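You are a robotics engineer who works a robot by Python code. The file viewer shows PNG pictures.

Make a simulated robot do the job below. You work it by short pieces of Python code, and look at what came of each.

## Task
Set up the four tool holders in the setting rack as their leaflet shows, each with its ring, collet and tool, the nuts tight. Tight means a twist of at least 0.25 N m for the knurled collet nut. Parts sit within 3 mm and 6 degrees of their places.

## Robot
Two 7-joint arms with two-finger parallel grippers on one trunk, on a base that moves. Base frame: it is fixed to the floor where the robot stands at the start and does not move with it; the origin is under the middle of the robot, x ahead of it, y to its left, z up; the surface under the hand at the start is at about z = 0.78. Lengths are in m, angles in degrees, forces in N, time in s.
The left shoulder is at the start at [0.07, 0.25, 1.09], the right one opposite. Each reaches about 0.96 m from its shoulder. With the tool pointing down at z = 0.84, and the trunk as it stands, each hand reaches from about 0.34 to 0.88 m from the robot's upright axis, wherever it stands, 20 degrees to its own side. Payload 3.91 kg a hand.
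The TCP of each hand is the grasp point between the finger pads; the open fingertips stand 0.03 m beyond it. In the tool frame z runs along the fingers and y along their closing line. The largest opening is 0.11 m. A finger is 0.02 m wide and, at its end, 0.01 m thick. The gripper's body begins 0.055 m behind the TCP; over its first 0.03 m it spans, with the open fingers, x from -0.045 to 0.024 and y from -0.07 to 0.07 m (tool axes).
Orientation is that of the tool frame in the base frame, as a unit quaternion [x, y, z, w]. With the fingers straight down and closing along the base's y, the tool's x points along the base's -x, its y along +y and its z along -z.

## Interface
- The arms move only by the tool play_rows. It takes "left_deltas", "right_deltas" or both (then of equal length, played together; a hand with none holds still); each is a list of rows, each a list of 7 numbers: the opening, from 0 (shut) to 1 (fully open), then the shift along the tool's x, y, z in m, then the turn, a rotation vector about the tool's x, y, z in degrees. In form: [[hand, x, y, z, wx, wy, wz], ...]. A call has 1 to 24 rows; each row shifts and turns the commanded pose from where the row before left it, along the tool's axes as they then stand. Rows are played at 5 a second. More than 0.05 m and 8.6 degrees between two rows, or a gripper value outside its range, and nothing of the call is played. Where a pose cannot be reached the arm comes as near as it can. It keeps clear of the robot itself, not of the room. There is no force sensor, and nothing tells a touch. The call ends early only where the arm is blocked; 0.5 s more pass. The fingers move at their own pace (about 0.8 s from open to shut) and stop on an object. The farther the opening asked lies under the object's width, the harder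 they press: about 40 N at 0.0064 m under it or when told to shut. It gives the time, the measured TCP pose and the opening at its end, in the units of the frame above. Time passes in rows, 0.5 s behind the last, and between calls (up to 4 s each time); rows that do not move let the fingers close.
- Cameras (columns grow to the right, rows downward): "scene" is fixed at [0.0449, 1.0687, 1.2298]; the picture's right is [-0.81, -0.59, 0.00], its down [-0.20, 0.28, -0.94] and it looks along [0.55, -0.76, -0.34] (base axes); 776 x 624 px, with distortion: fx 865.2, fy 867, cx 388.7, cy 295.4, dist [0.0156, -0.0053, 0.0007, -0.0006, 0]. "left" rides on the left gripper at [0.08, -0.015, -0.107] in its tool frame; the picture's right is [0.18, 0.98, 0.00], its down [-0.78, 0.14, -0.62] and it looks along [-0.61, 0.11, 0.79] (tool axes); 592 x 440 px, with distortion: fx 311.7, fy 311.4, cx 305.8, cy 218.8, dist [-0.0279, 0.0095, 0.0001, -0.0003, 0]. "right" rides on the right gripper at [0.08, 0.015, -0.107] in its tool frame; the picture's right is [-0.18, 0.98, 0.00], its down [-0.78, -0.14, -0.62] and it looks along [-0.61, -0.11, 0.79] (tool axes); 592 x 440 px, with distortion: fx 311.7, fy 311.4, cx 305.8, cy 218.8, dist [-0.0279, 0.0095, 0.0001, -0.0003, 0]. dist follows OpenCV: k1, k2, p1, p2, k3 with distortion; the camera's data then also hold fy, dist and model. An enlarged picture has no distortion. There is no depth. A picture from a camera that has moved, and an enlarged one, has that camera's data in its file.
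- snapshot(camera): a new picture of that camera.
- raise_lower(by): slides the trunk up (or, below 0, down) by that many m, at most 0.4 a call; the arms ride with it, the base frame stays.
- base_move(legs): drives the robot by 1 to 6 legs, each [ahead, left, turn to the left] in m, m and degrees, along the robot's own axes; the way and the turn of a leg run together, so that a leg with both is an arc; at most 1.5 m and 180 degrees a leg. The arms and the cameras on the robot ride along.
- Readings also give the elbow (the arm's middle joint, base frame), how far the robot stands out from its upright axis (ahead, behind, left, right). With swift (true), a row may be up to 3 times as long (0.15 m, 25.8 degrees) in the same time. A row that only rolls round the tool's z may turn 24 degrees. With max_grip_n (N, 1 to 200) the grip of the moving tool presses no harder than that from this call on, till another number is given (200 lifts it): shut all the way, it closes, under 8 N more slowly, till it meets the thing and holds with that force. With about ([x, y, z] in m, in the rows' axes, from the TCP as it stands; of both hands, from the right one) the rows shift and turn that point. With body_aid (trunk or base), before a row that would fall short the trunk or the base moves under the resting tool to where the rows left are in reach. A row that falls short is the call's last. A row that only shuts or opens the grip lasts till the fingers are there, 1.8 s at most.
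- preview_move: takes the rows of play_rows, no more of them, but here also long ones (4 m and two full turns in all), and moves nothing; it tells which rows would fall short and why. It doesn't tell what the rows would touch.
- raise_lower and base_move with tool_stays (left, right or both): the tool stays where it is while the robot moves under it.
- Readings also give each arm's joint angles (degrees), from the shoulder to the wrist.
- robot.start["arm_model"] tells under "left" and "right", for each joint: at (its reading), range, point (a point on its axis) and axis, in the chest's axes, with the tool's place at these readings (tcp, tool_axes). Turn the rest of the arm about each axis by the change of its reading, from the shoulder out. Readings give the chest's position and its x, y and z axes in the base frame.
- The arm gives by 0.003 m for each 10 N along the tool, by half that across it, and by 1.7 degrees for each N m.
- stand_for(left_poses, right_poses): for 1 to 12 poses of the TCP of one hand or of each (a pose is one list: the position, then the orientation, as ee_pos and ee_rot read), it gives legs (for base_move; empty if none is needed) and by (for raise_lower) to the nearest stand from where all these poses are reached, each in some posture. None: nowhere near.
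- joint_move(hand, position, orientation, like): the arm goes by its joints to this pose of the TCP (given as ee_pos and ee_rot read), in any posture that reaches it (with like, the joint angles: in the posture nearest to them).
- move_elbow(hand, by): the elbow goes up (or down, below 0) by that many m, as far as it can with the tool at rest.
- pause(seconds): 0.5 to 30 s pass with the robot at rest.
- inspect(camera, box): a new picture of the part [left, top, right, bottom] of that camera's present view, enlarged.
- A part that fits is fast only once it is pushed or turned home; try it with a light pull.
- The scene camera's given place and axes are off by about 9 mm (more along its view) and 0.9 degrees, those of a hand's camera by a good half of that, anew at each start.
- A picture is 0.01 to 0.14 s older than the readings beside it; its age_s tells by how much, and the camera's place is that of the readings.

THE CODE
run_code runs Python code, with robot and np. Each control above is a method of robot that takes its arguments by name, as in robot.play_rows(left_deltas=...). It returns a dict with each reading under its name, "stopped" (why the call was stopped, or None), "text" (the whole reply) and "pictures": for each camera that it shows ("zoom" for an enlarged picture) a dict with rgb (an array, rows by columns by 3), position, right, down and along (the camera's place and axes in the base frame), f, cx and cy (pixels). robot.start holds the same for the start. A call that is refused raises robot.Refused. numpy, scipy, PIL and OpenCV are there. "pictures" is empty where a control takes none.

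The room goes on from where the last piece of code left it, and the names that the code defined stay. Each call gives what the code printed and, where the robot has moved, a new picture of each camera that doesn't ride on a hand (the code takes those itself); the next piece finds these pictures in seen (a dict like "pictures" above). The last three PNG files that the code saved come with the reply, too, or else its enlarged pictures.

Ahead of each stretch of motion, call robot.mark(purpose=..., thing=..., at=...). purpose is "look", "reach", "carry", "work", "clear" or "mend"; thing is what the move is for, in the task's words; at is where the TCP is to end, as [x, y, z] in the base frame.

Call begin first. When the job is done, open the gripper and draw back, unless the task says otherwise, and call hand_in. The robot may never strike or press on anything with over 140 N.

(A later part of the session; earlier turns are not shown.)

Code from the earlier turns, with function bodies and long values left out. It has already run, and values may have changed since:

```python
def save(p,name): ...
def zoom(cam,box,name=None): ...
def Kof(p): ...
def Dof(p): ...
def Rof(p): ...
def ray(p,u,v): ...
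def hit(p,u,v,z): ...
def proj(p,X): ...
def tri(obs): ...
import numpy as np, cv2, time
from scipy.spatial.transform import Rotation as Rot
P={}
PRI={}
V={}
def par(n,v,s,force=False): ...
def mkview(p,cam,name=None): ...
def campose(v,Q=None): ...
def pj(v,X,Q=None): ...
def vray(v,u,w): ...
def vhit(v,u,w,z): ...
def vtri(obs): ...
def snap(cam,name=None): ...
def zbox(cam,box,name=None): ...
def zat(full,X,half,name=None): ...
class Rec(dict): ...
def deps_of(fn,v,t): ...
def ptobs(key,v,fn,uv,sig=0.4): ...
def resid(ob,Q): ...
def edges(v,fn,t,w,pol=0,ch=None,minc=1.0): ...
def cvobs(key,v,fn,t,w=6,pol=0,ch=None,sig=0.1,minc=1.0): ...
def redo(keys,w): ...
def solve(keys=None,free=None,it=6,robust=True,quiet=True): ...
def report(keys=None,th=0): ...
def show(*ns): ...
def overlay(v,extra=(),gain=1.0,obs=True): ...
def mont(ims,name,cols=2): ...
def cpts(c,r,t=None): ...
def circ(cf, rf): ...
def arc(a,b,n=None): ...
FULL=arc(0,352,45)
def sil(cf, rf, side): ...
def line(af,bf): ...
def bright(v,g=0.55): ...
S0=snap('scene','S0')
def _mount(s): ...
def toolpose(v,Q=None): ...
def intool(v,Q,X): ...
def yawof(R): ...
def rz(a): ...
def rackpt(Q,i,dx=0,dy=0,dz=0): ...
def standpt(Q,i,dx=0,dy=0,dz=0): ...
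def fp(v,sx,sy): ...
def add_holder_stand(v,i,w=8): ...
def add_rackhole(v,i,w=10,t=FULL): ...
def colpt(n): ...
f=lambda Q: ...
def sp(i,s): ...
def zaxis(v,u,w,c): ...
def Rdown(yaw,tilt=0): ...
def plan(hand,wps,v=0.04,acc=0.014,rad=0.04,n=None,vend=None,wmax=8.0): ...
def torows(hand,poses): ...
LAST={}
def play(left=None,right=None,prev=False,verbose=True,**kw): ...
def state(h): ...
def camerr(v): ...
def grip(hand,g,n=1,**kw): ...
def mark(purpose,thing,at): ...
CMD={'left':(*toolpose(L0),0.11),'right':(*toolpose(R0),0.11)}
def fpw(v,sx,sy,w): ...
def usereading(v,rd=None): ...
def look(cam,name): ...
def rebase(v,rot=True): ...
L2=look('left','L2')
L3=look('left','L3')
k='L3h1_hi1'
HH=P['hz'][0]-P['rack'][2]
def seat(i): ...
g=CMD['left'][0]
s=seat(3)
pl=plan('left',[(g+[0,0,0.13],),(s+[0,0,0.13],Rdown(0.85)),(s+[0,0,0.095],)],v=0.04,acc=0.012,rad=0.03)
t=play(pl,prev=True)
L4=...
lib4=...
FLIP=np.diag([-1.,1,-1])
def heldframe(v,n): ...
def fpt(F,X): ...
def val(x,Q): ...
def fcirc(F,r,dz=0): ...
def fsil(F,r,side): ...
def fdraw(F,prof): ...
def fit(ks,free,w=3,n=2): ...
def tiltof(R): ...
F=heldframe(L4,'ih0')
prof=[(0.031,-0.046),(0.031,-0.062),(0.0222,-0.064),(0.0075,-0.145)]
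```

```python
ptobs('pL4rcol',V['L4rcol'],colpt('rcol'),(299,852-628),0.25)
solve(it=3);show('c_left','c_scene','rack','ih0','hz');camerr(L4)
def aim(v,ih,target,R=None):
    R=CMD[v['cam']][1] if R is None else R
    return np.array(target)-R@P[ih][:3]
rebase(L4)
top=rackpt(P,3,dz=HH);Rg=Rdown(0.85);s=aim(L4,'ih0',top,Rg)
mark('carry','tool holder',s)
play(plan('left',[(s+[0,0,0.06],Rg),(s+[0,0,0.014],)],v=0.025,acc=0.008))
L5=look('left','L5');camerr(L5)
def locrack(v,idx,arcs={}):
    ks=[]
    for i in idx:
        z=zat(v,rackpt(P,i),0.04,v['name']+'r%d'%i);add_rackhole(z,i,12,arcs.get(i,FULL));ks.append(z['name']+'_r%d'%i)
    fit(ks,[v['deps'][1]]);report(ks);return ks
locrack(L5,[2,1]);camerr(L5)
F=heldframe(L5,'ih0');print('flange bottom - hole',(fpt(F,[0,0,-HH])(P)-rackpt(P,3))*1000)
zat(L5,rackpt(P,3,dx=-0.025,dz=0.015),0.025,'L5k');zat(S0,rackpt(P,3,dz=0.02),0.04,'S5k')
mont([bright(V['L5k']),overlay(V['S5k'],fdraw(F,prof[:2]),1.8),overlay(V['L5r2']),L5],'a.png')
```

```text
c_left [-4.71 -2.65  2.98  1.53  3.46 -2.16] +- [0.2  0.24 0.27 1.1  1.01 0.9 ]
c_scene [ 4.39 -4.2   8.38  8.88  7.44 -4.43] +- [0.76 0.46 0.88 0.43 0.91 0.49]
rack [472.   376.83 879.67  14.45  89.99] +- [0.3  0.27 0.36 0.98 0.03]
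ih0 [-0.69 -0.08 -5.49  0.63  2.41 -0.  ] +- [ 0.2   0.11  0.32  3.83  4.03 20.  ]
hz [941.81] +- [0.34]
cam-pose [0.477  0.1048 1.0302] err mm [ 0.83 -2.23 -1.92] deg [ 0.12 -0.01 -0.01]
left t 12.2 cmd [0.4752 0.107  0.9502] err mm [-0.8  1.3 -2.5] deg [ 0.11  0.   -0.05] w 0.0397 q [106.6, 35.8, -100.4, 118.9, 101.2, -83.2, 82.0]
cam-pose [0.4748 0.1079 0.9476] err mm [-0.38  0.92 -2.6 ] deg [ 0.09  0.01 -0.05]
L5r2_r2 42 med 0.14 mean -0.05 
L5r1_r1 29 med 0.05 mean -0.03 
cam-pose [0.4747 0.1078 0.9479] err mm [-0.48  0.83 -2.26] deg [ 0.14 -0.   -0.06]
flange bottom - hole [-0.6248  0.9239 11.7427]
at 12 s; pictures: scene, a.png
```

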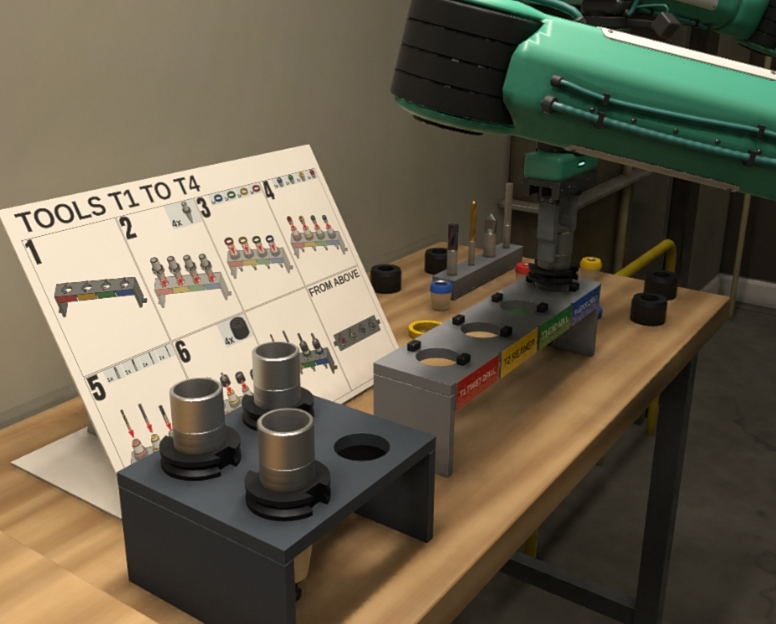

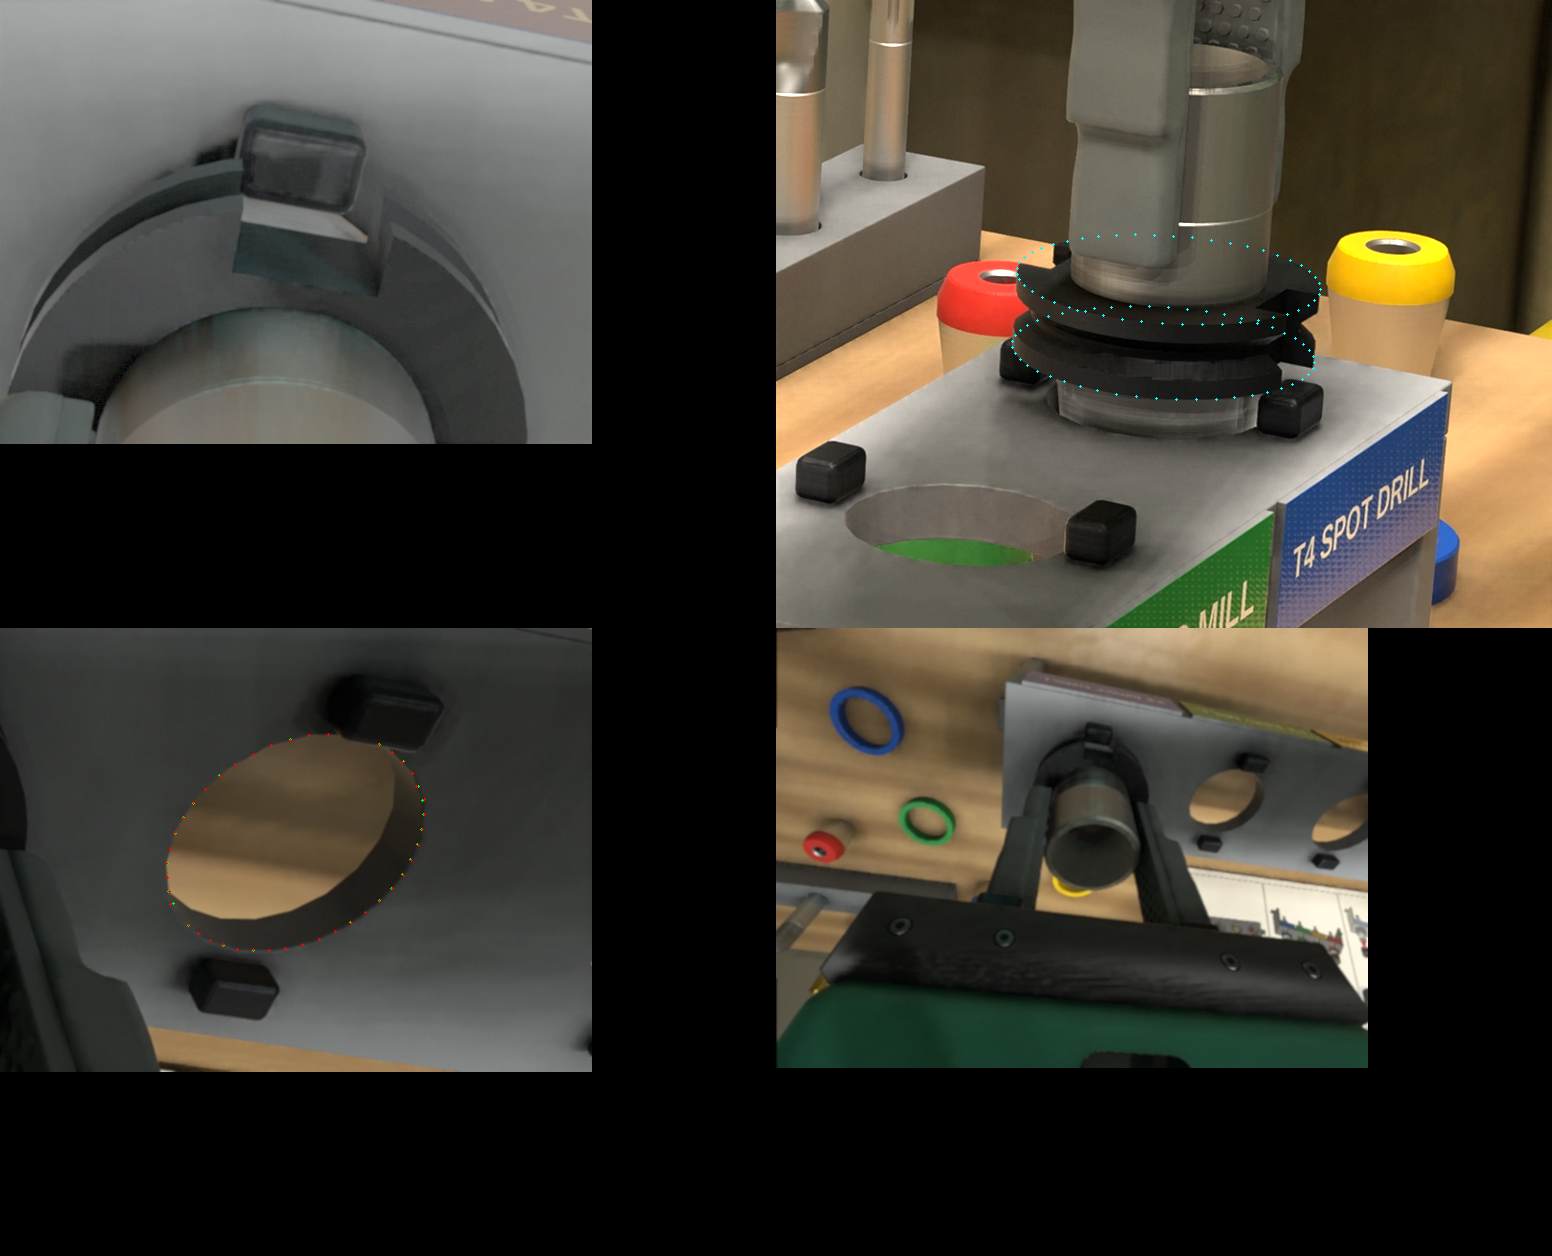

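```python
rebase(L5);s=aim(L5,'ih0',top,Rg)
mark('carry','tool holder',s)
play([(s+[0,0,0.010],Rg,0),(s+[0,0,0.006],Rg,0),(s+[0,0,0.002],Rg,0),(s,Rg,0)])
L6=look('left','L6');locrack(L6,[2,1]);camerr(L6)
F=heldframe(L6,'ih0');print('flange bottom - hole',(fpt(F,[0,0,-HH])(P)-rackpt(P,3))*1000)
zat(L6,rackpt(P,3,dx=-0.025,dz=0.01),0.025,'L6k');zat(S0,rackpt(P,3,dz=0.02),0.04,'S6k')
mont([bright(V['L6k']),overlay(V['S6k'],fdraw(F,prof[:2]),1.8)],'a.png')
```

```text
left t 13.4 cmd [0.4752 0.107  0.9362] err mm [0.6 1.  0.3] deg [ 0.    0.   -0.16] w 0.0397 q [105.5, 35.8, -101.0, 119.0, 99.9, -82.4, 82.1]
L6r2_r2 42 med 0.16 mean -0.02 
L6r1_r1 24 med 0.06 mean -0.04 
cam-pose [0.4757 0.1077 0.9366] err mm [0.52 0.74 0.37] deg [-0.    0.02 -0.14]
flange bottom - hole [0.36   0.6971 0.3739]
at 13 s; pictures: scene, a.png
```

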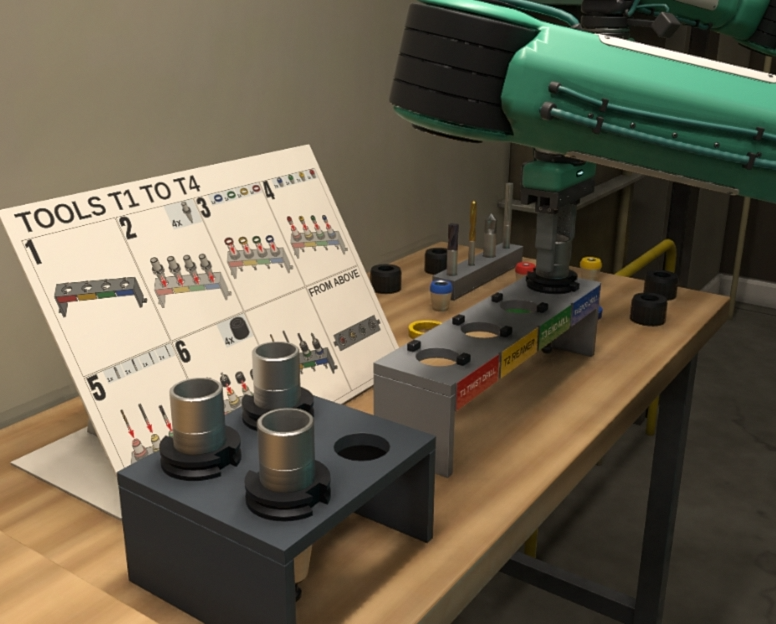

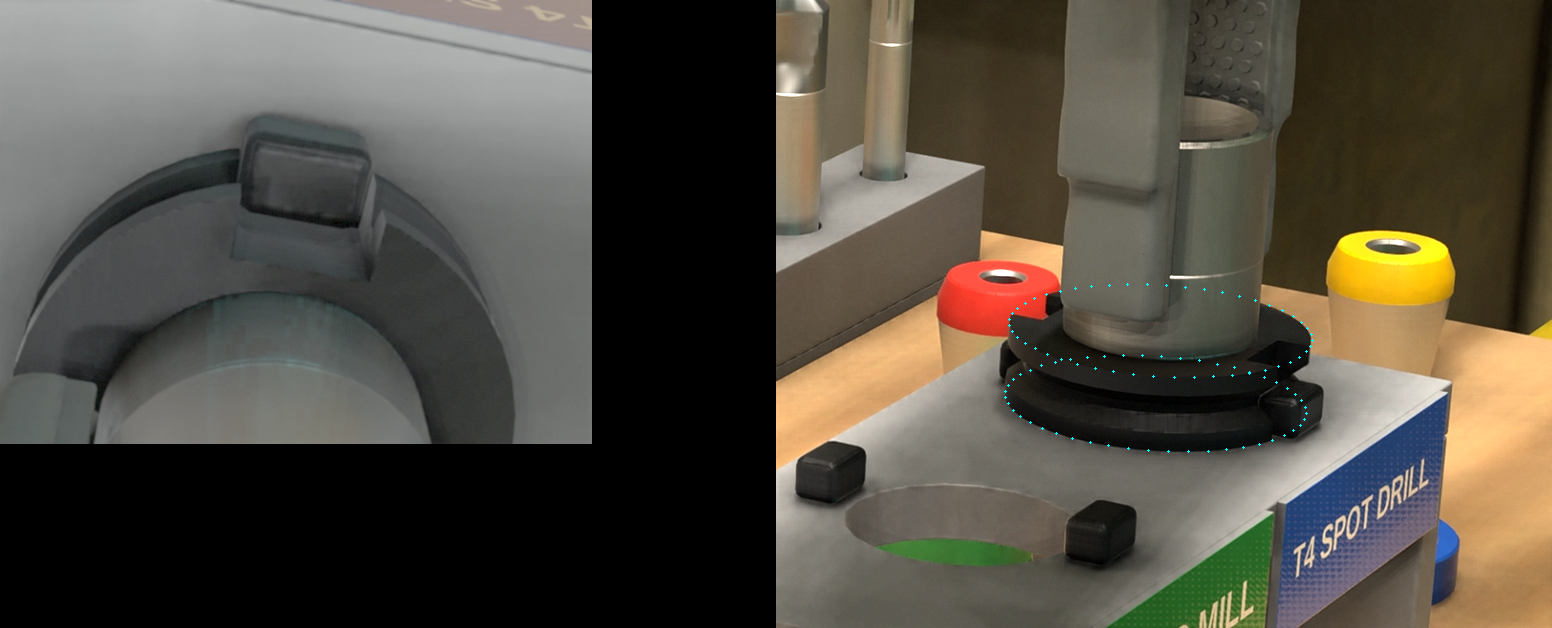

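```python
def release(hand,g,thing):
    p,R,_=CMD[hand];mark('clear',thing,p+[0,0,0.06]);return [(p,R,g)]
def fetch_holder(i,name):
    rows=release('left',0.058,'tool holder');play(rows,verbose=False)
    p=CMD['left'][0];h=standpt(P,i);g=h+[0,0,-0.005]
    pl=plan('left',[(p+[0,0,0.075],),(g+[0,0,0.08],Rdown(0.7),0.064),(g,None,0.06)],v=0.042,acc=0.012,rad=0.035,vend=(0.03,0.018))
    t=play(pl,prev=True);assert 'every row' in t
    mark('reach','tool holder',g);play(pl)
    v=look('left',name);z=zat(v,h,0.035,name+'h%d'%i);add_holder_stand(z,i,12);k=z['name']+'_hi%d'%i
    fit([k],[v['deps'][1]]);report([k]);camerr(v);return v,z
L7,z=fetch_holder(2,'L7')
zat(S0,rackpt(P,3,dz=0.04),0.04,'S7r3')
mont([overlay(z),L7,overlay(V['S7r3'],[cpts(rackpt(P,3,dz=HH),P['hri'][0])],1.5)],'a.png')
```

```text
preview 18 rows: every row is in reach
left t 18.9 cmd [0.5144 0.5673 0.9368] err mm [-3.3  1.7 -1.4] deg [-0.46  0.23 -0.01] w 0.0599 q [104.2, 81.7, -100.9, 96.7, 92.6, -92.9, 15.7]
L7h2_hi2 31 med 0.51 mean -0.11 
cam-pose [0.5134 0.5688 0.9317] err mm [-1.05  1.48 -5.14] deg [-0.41  0.58  0.05]
at 19 s; pictures: scene, a.png
```

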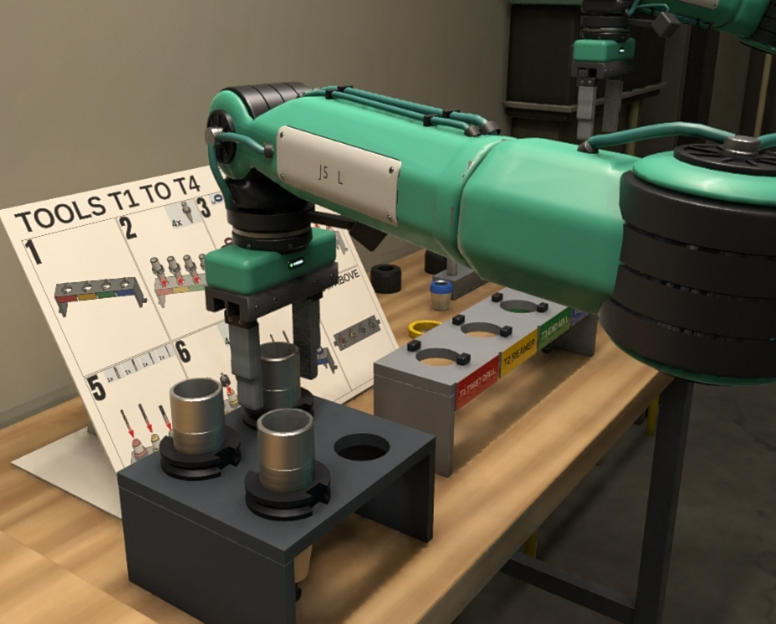

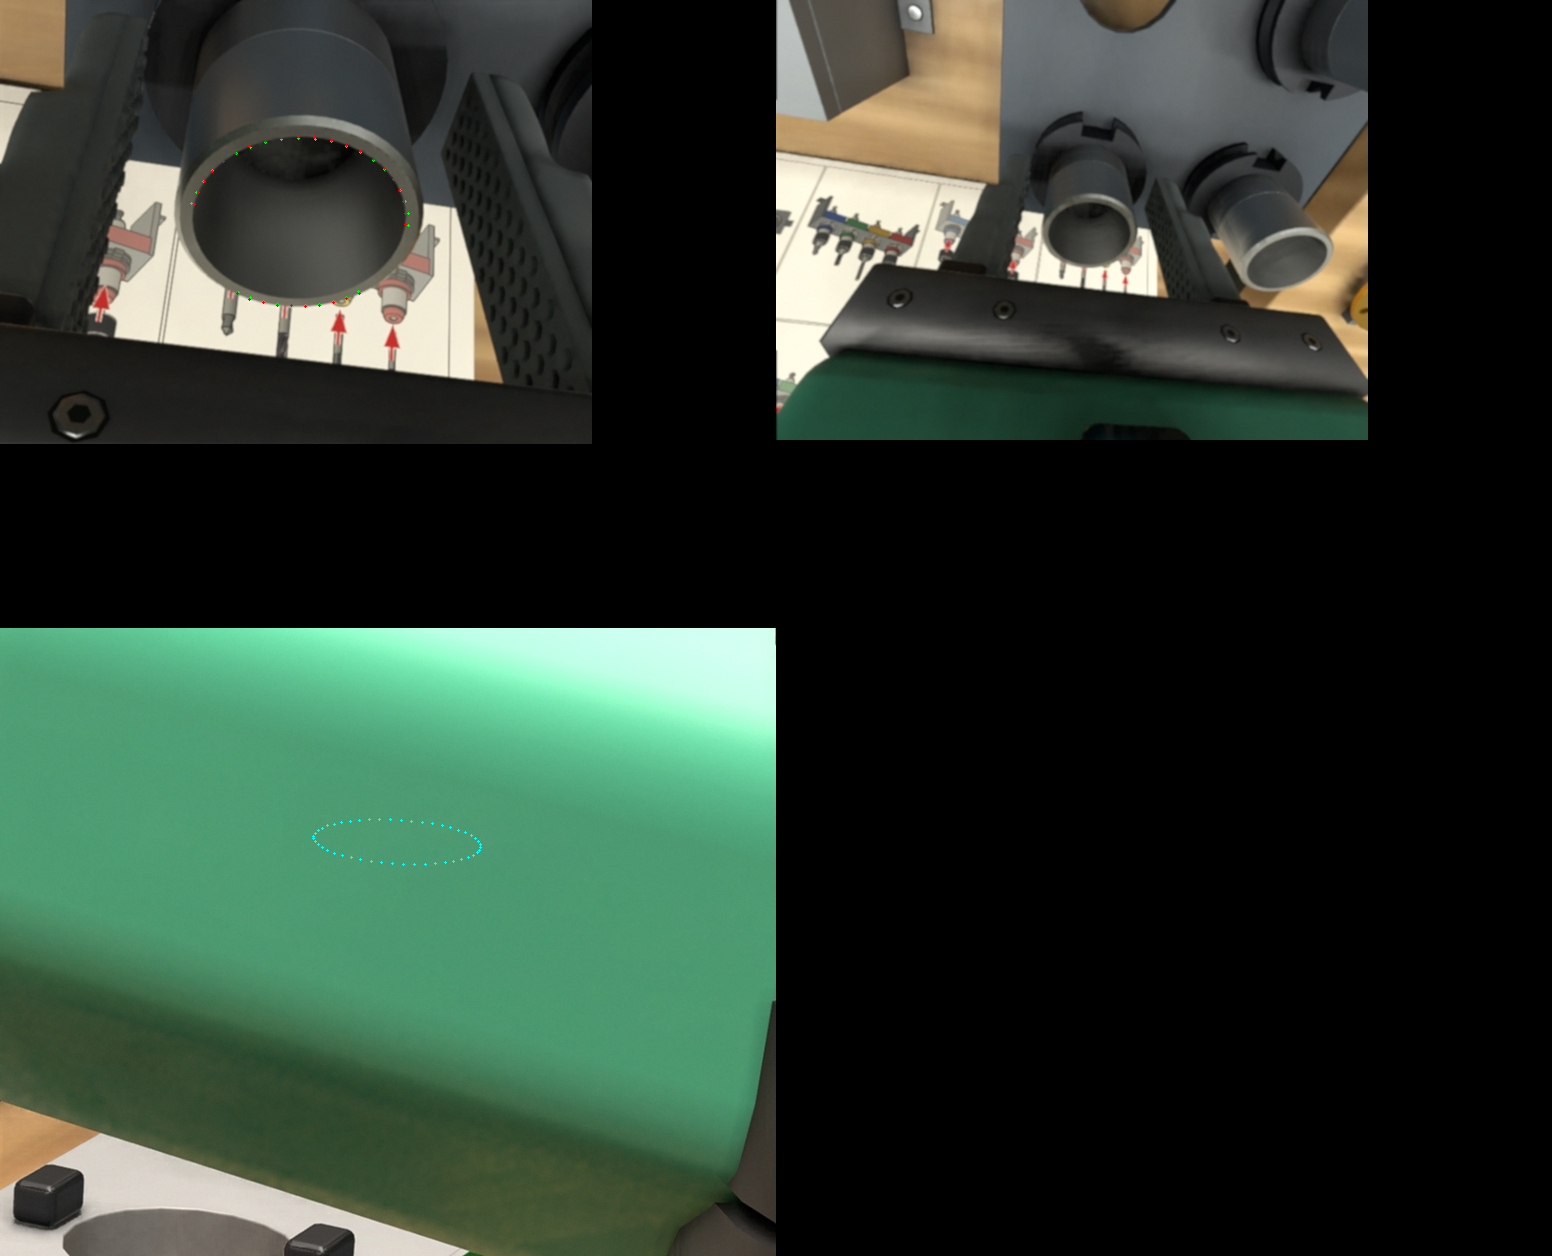

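```python
lib5=r'''
def coarse(v,fns,W=16):
    """fns: list of (fn,t,pol,ch); best common image shift"""
    if 'sm' not in v: v['sm']=cv2.GaussianBlur(v['rgb'].astype(np.float32),(0,0),1.0)
    im=v['sm'];gx=cv2.Sobel(im,cv2.CV_32F,1,0)/8;gy=cv2.Sobel(im,cv2.CV_32F,0,1)/8
    sh=np.stack(np.meshgrid(np.arange(-W,W+1),np.arange(-W,W+1)),-1).reshape(-1,2);sc=0;o=campose(v)[0]
    for fn,t,pol,ch in fns:
        t=np.array(t,float);a=pj(v,fn(P,o,t));b=pj(v,fn(P,o,t+1e-4));tg=b-a;tg/=np.linalg.norm(tg,axis=1)[:,None]+1e-15;n=np.c_[tg[:,1],-tg[:,0]]
        q=(a[None]+sh[:,None]).astype(np.float32)
        g=cv2.remap(gx,q[...,0],q[...,1],cv2.INTER_LINEAR)*n[None,:,0,None]+cv2.remap(gy,q[...,0],q[...,1],cv2.INTER_LINEAR)*n[None,:,1,None]
        if ch is not None: g=g@np.array(ch,float);g=np.abs(g) if pol==0 else g*pol
        elif pol==0: g=np.linalg.norm(g,axis=2)/1.73
        else: g=g.mean(2)*pol
        sc=sc+np.tanh(np.clip(g,0,None)/3).sum(1)
    return sh[sc.argmax()].astype(float)
def cvmulti(key,v,fns,W=16,w=3,sig=0.1):
    s=coarse(v,fns,W);K=v['K'];K0=K.copy();K[:2,2]+=s;ks=[]
    try:
        for j,(fn,t,pol,ch) in enumerate(fns):
            k=key+('' if j==0 else '.%d'%j);cvobs(k,v,fn,t,w,pol,ch,sig);ks.append(k)
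    finally: K[:]=K0
    return ks
def resetpose(v): k=v['deps'][1];P[k]=PRI[k][0].copy()
'''
exec(lib5);open('lib5.py','w').write(lib5)
def add_holder_stand(v,i,W=16):
    return cvmulti(v['name']+'_hi%d'%i,v,[(circ(lambda Q:standpt(Q,i),lambda Q:Q['hri'][0]),FULL,1,None)],W)
resetpose(L7);ks=add_holder_stand(z,2);z2=zat(L7,standpt(P,3),0.035,'L7h3');ks+=add_holder_stand(z2,3)
fit(ks,[L7['deps'][1]]);report(ks);camerr(L7);mont([overlay(z),overlay(z2)],'a.png')
```

```text
L7h2_hi2 45 med 0.04 mean -0.03 
L7h3_hi3 45 med 0.02 mean -0.00 
cam-pose [0.5113 0.5682 0.9354] err mm [-3.13  0.9  -1.4 ] deg [-0.31  0.24  0.07]
at 19 s; pictures: a.png
```

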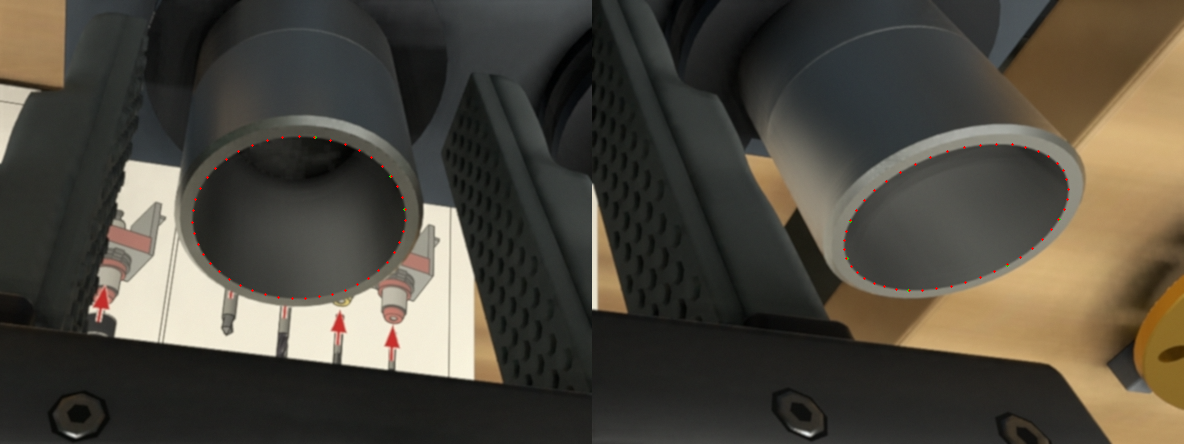

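```python
def grab_carry(v,i,j,name):
    rebase(v);g=standpt(P,i)+[0,0,-0.005];R=Rdown(0.65)
    mark('reach','tool holder',g)
    r=play([(g,R,0.052),(g,R,0.046),(g,R,0.0)]);assert 0.038<r['left_gripper_width']<0.0415
    s=seat(j)
    pl=plan('left',[(g+[0,0,0.13],),(s+[0,0,0.135],Rdown(0.85)),(s+[0,0,0.028],)],v=0.04,acc=0.012,rad=0.03,vend=(0.04,0.02))
    t=play(pl,prev=True);assert 'every row' in t
    mark('carry','tool holder',s);play(pl)
    return look('left',name)
def locrack(v,idx,arcs={}):
    ks=[]
    for i in idx:
        z=zat(v,rackpt(P,i),0.04,v['name']+'r%d'%i)
        ks+=cvmulti(z['name']+'_r%d'%i,z,[(circ(lambda Q,i=i:rackpt(Q,i),lambda Q:Q['rhole'][0]),arcs.get(i,FULL),0,None)],sig=0.15)
    fit(ks,[v['deps'][1]]);report(ks);return ks
def heldholder(v,n,j):
    par(n,[0,0,-0.005,0,0,0],[.003,.003,.003,.005,.008,.02]);F=heldframe(v,n)
    z=zat(v,F(P)[0],0.028,v['name']+'ht');ks=cvmulti(z['name'],z,[(fcirc(F,'hri'),FULL,1,None)],24);fit(ks,[n]);report(ks);show(n)
    print('flange bottom - hole',(fpt(F,[0,0,-HH])(P)-rackpt(P,j))*1000,'tilt',tiltof(F(P)[1]),'yaw',yawof(toolpose(v)[1]))
    a=zat(v,rackpt(P,j,dx=-0.025,dz=0.02),0.028);b=zat(S0,rackpt(P,j,dz=0.03),0.04)
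    mont([bright(a),overlay(z),overlay(b,fdraw(F,prof[:2]),1.8),v],'a.png')
L8=grab_carry(L7,2,2,'L8');locrack(L8,[1,0]);camerr(L8);heldholder(L8,'ih2',2)
```

```text
left t 20.2 cmd [0.5144 0.5673 0.9368] err mm [ 0.4 -0.8  0.5] deg [ 0.   -0.34  0.15] w 0.04 q [104.1, 81.3, -100.7, 96.5, 92.3, -92.6, 15.8]
preview 18 rows: every row is in reach
left t 24.2 cmd [0.4746 0.1969 0.9647] err mm [ 0.7 -1.6  2.7] deg [ 0.   -0.34 -0.05] w 0.04 q [108.3, 49.3, -100.0, 122.1, 101.7, -87.0, 72.4]
L8r1_r1 45 med 0.10 mean -0.05 
L8r0_r0 37 med 0.11 mean 0.03 
cam-pose [0.4752 0.1962 0.9666] err mm [ 0.64 -0.7   1.94] deg [ 0.05 -0.34  0.01]
L8ht 45 med 0.02 mean 0.00 
ih2 [ 0.55 -0.07 -4.79  0.18  5.22 -0.01] +- [ 0.13  0.04  0.17  3.07  3.5  20.  ]
flange bottom - hole [ 0.1121 -0.7419 29.727 ] tilt [-0.04 -0.03] yaw 0.8616178927383618
at 24 s; pictures: scene, a.png
```

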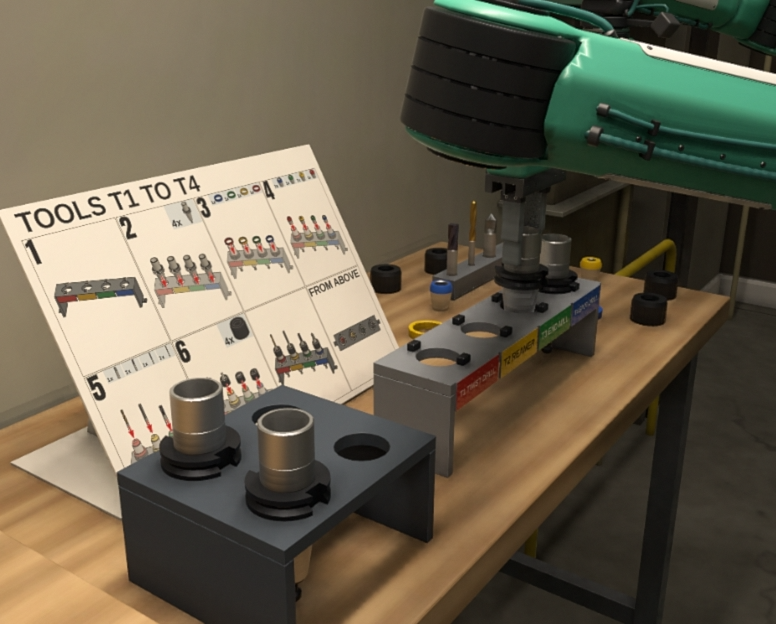

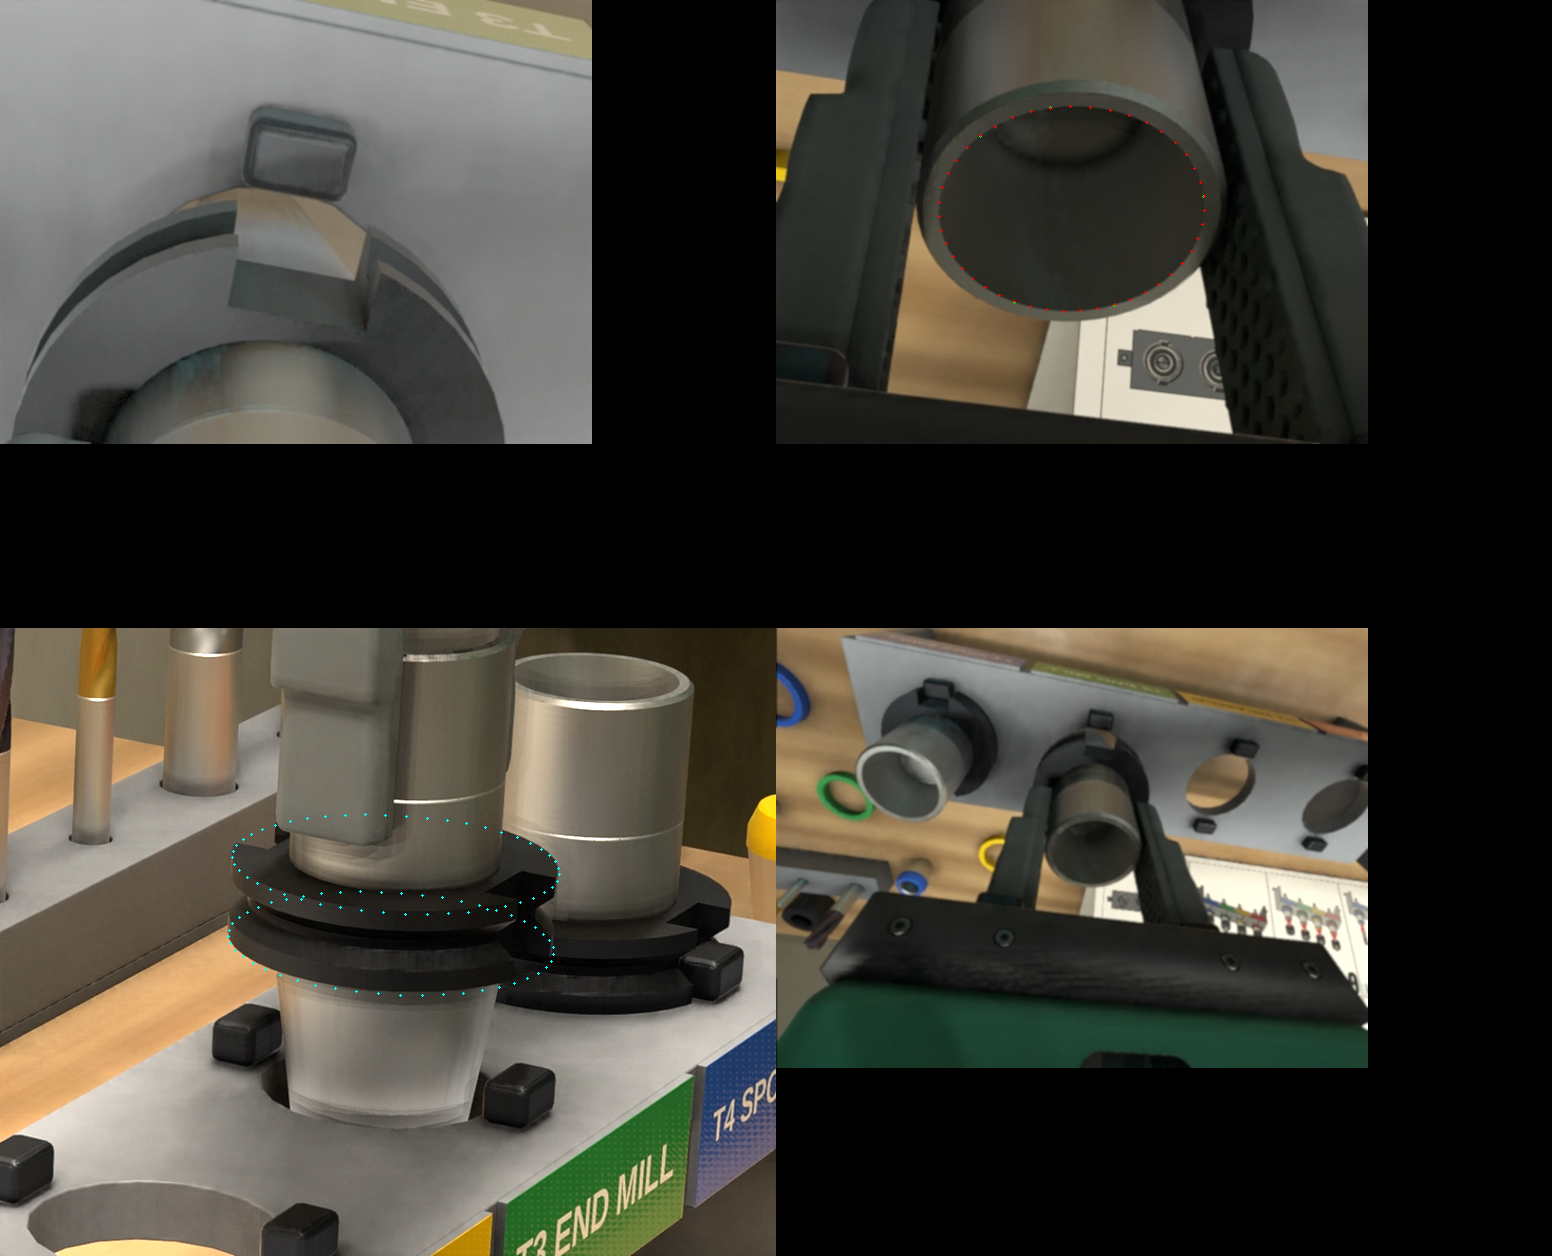

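```python
def heldaim(v,n,target,level=1.0,yaw=None):
    """rebase, and give the TCP pose that puts the held part's origin at target, upright"""
    rebase(v);p,R=toolpose(v);Ro=heldframe(v,n)(P)[1]
    w=np.cross(Ro[:,2],[0,0,1])*level;R2=Rot.from_rotvec(w).as_matrix()@R
    if yaw is not None: R2=rz(np.radians(yaw-yawof(R2)))@R2
    return np.array(target)-R2@P[n][:3],R2
def seat_holder(v,n,j,name,idx):
    s,R=heldaim(v,n,rackpt(P,j,dz=HH),0.5,0.85)
    mark('carry','tool holder',s)
    play([(s+[0,0,d],R,0) for d in (0.024,0.018,0.012,0.007,0.003,0.0,-0.0005)])
    w=look('left',name);locrack(w,idx) if idx else None;camerr(w)
    F=heldframe(w,n);e=(fpt(F,[0,0,-HH])(P)-rackpt(P,j))*1000;print('flange bottom - hole',e)
    a=zat(w,rackpt(P,j,dx=-0.025,dz=0.01),0.025);b=zat(S0,rackpt(P,j,dz=0.02),0.04)
    mont([bright(a),overlay(b,fdraw(F,prof[:2]),1.8)],'b.png');return e
e=seat_holder(L8,'ih2',2,'L9',[1,0])
```

```text
left t 25.7 cmd [0.4752 0.1969 0.9364] err mm [ 0.6 -0.3  1.5] deg [-0.03 -0.03 -0.05] w 0.04 q [105.1, 49.3, -101.7, 122.7, 97.7, -84.5, 72.9]
L9r1_r1 43 med 0.11 mean -0.00 
L9r0_r0 23 med 0.12 mean 0.05 
cam-pose [0.4757 0.1967 0.9374] err mm [ 0.53 -0.28  0.96] deg [-0.03  0.03 -0.03]
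flange bottom - hole [ 0.5234 -0.2952  0.4648]
at 26 s; pictures: scene, b.png
```

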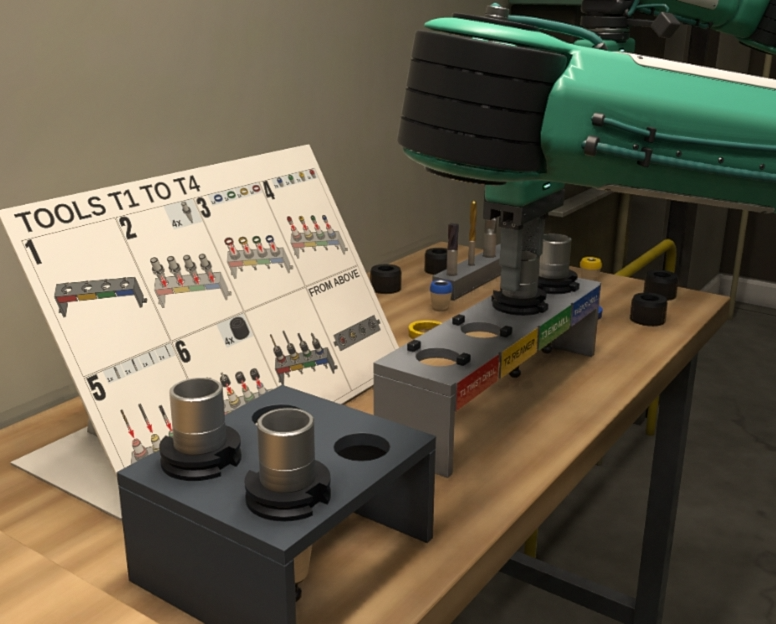

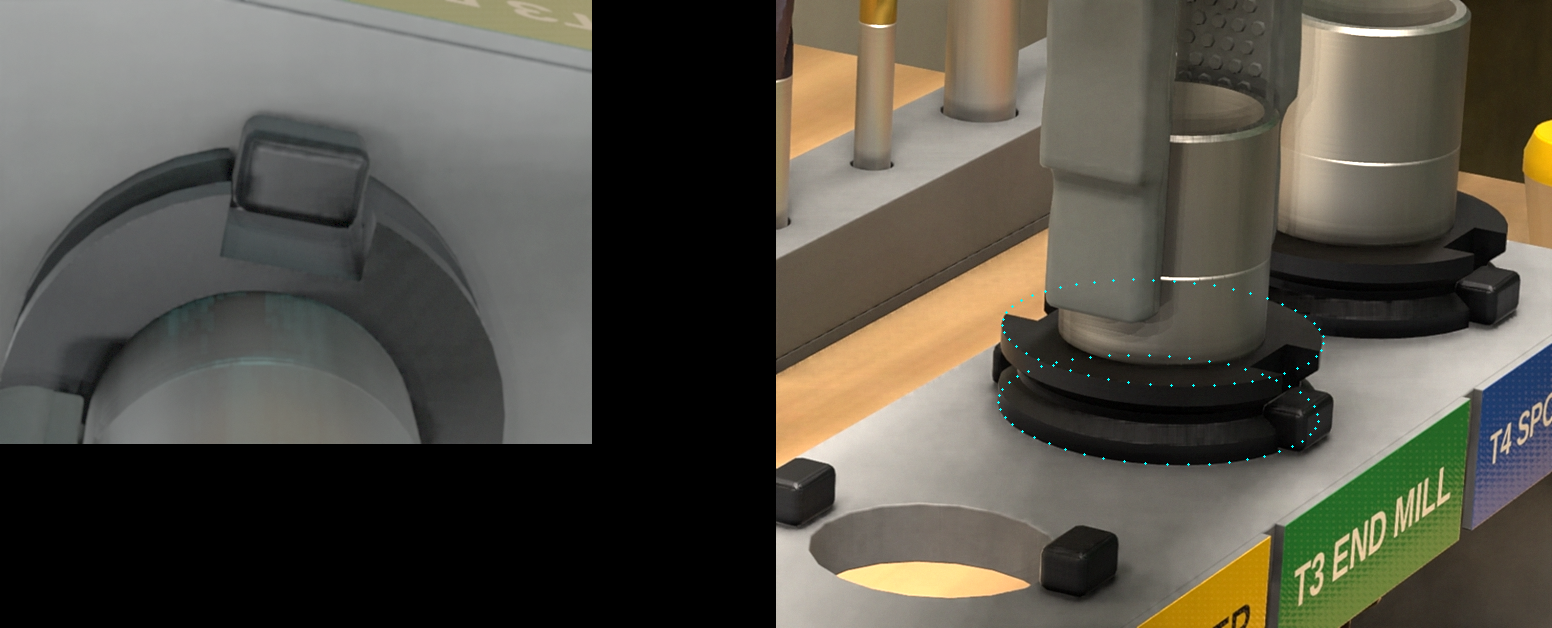

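```python
def fetch_holder(i,name,other=None):
    rows=release('left',0.058,'tool holder');play(rows,verbose=False)
    p=CMD['left'][0];h=standpt(P,i);g=h+[0,0,-0.005]
    pl=plan('left',[(p+[0,0,0.075],),(g+[0,0,0.08],Rdown(0.7),0.064),(g,None,0.06)],v=0.042,acc=0.012,rad=0.035,vend=(0.03,0.018))
    t=play(pl,prev=True);assert 'every row' in t
    mark('reach','tool holder',g);play(pl)
    v=look('left',name);z=zat(v,h,0.035,name+'h%d'%i);ks=add_holder_stand(z,i)
    fit(ks,[v['deps'][1]]);report(ks);camerr(v);mont([overlay(z),v],'a.png');return v
L10=fetch_holder(1,'L10')
```

```text
preview 18 rows: every row is in reach
left t 31.4 cmd [0.4232 0.6561 0.9368] err mm [0.9 3.9 0.4] deg [ 0.23 -0.11  0.33] w 0.0597 q [102.2, 95.5, -94.1, 97.5, 89.6, -97.8, 3.0]
L10h1_hi1 45 med 0.02 mean 0.01 
cam-pose [0.423  0.6591 0.9359] err mm [-0.17  3.04 -0.89] deg [0.15 0.02 0.29]
at 31 s; pictures: scene, a.png
```

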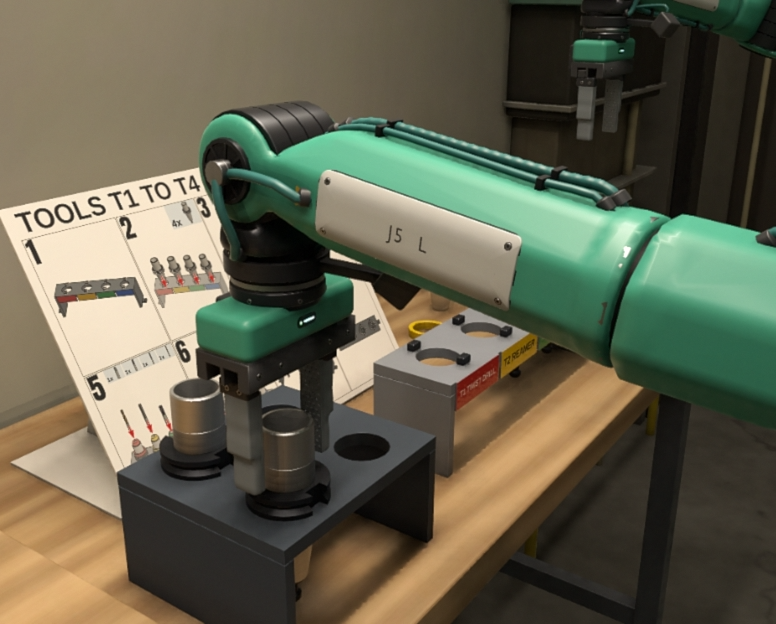

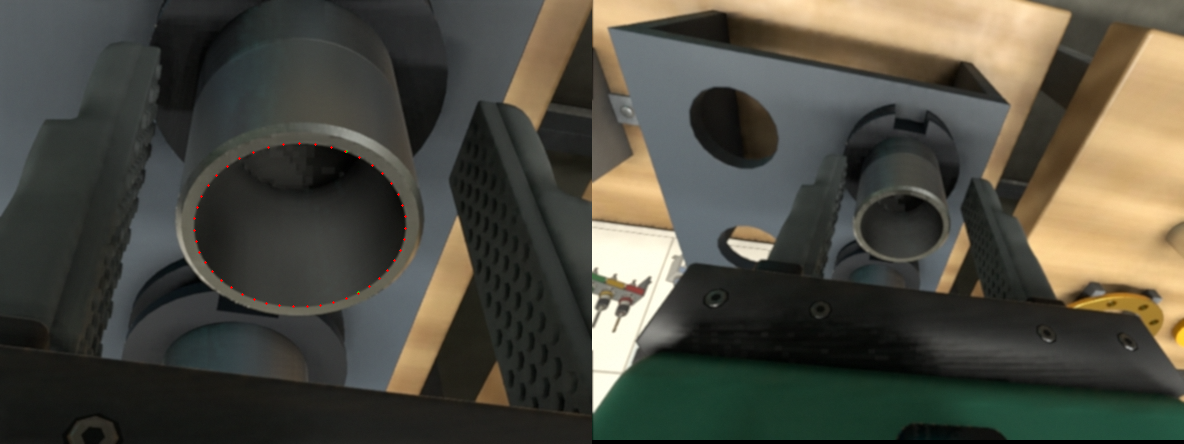

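```python
for j in range(4): par('T%d'%j,[0,0],0.0005)
def Ttop(Q,j,dz=0): return rackpt(Q,j,dz=Q['hz'][0]-Q['rack'][2]+dz)+np.r_[Q['T%d'%j],0]
def add_T(v,j,t=FULL,half=0.032):
    z=zat(v,Ttop(P,j),half,v['name']+'T%d'%j)
    return cvmulti(z['name'],z,[(circ(lambda Q:Ttop(Q,j),lambda Q:Q['hri'][0]),t,1,None)],20)
L11=grab_carry(L10,1,1,'L11');ks=locrack(L11,[0]);ks+=add_T(L11,2)+add_T(L11,3);fit(ks,[L11['deps'][1],'T2','T3']);report(ks);show('T2','T3');camerr(L11);heldholder(L11,'ih1',1)
```

```text
left t 32.4 cmd [0.4232 0.6561 0.9368] err mm [-0.1 -0.9  0.7] deg [ 0.23  0.   -0.19] w 0.0398 q [102.1, 95.5, -94.0, 97.9, 89.8, -98.0, 2.9]
preview 18 rows: every row is in reach
left t 37.0 cmd [0.4733 0.2868 0.9647] err mm [-0.5 -1.5  1.2] deg [ 0.11  0.   -0.39] w 0.0398 q [100.4, 62.3, -90.4, 122.6, 98.7, -94.8, 61.1]
L11r0_r0 45 med 0.10 mean -0.08 
L11r0_r0 45 med 0.10 mean -0.01 
L11T2 45 med 0.02 mean -0.02 
L11T3 none
T2 [ 0.45 -0.29] +- [0.24 0.2 ]
T3 [0. 0.] +- [0. 0.]
cam-pose [0.4731 0.2846 0.9643] err mm [-0.2  -2.23 -0.35] deg [ 0.05  0.08 -0.41]
L11ht 45 med 0.02 mean -0.00 
ih1 [-0.02 -0.09 -4.7   0.25 -0.58  0.  ] +- [ 0.13  0.04  0.17  3.08  3.51 20.  ]
flange bottom - hole [-0.2176 -2.2804 27.343 ] tilt [ 0.04 -0.04] yaw 0.44243918181723746
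at 37 s; pictures: scene, a.png
```

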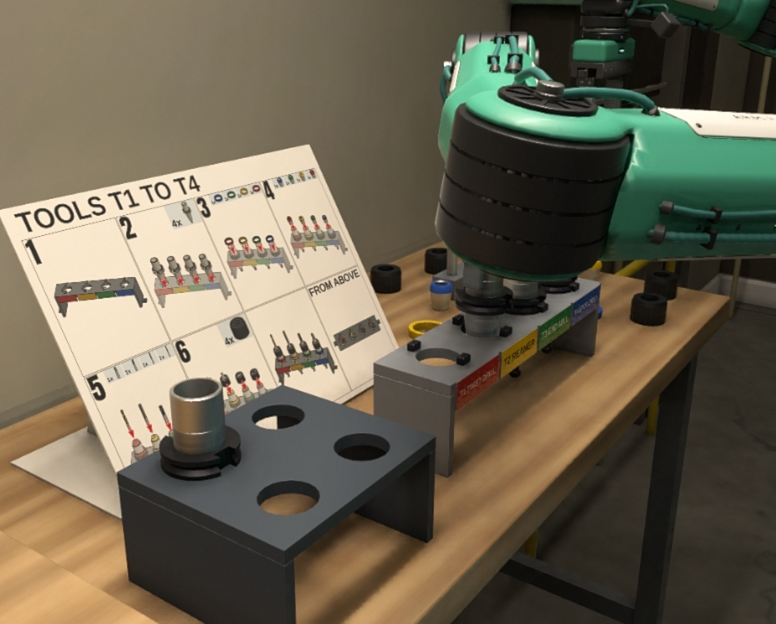

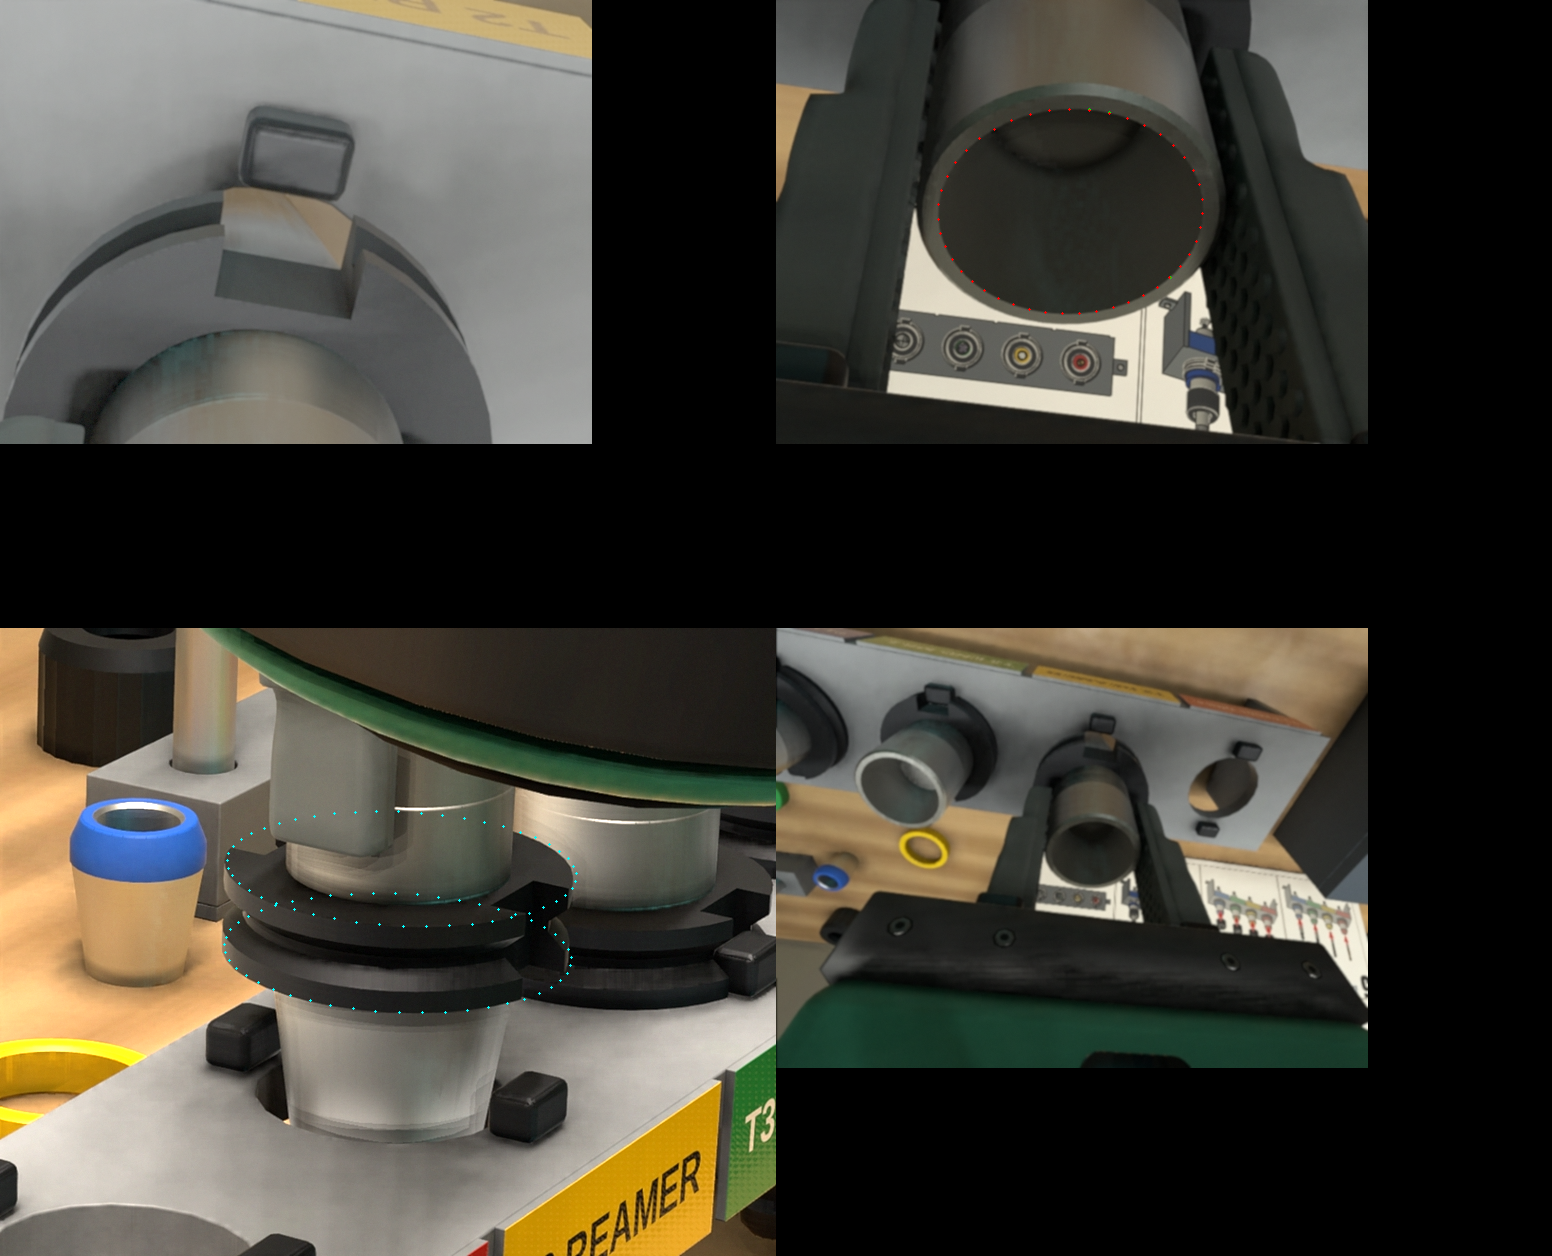

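```python
def rebase(v,gain=0.72):
    p,R=toolpose(v);c=v['cam'];q,S,g=CMD[c]
    w=Rot.from_matrix(R@S.T).as_rotvec()
    CMD[c]=(q+gain*(p-q),Rot.from_rotvec(gain*w).as_matrix()@S,g)
e=seat_holder(L11,'ih1',1,'L12',[0])
```

```text
left t 38.4 cmd [0.4733 0.2869 0.9365] err mm [ 0.3 -0.6  1.9] deg [0.08 0.17 0.18] w 0.0398 q [97.7, 62.7, -91.5, 123.2, 95.6, -92.6, 61.5]
L12r0_r0 43 med 0.17 mean 0.14 
cam-pose [0.4737 0.2864 0.9387] err mm [ 0.38 -0.56  2.19] deg [0.17 0.06 0.13]
flange bottom - hole [ 0.2879 -0.3693  1.691 ]
at 38 s; pictures: scene, b.png
```

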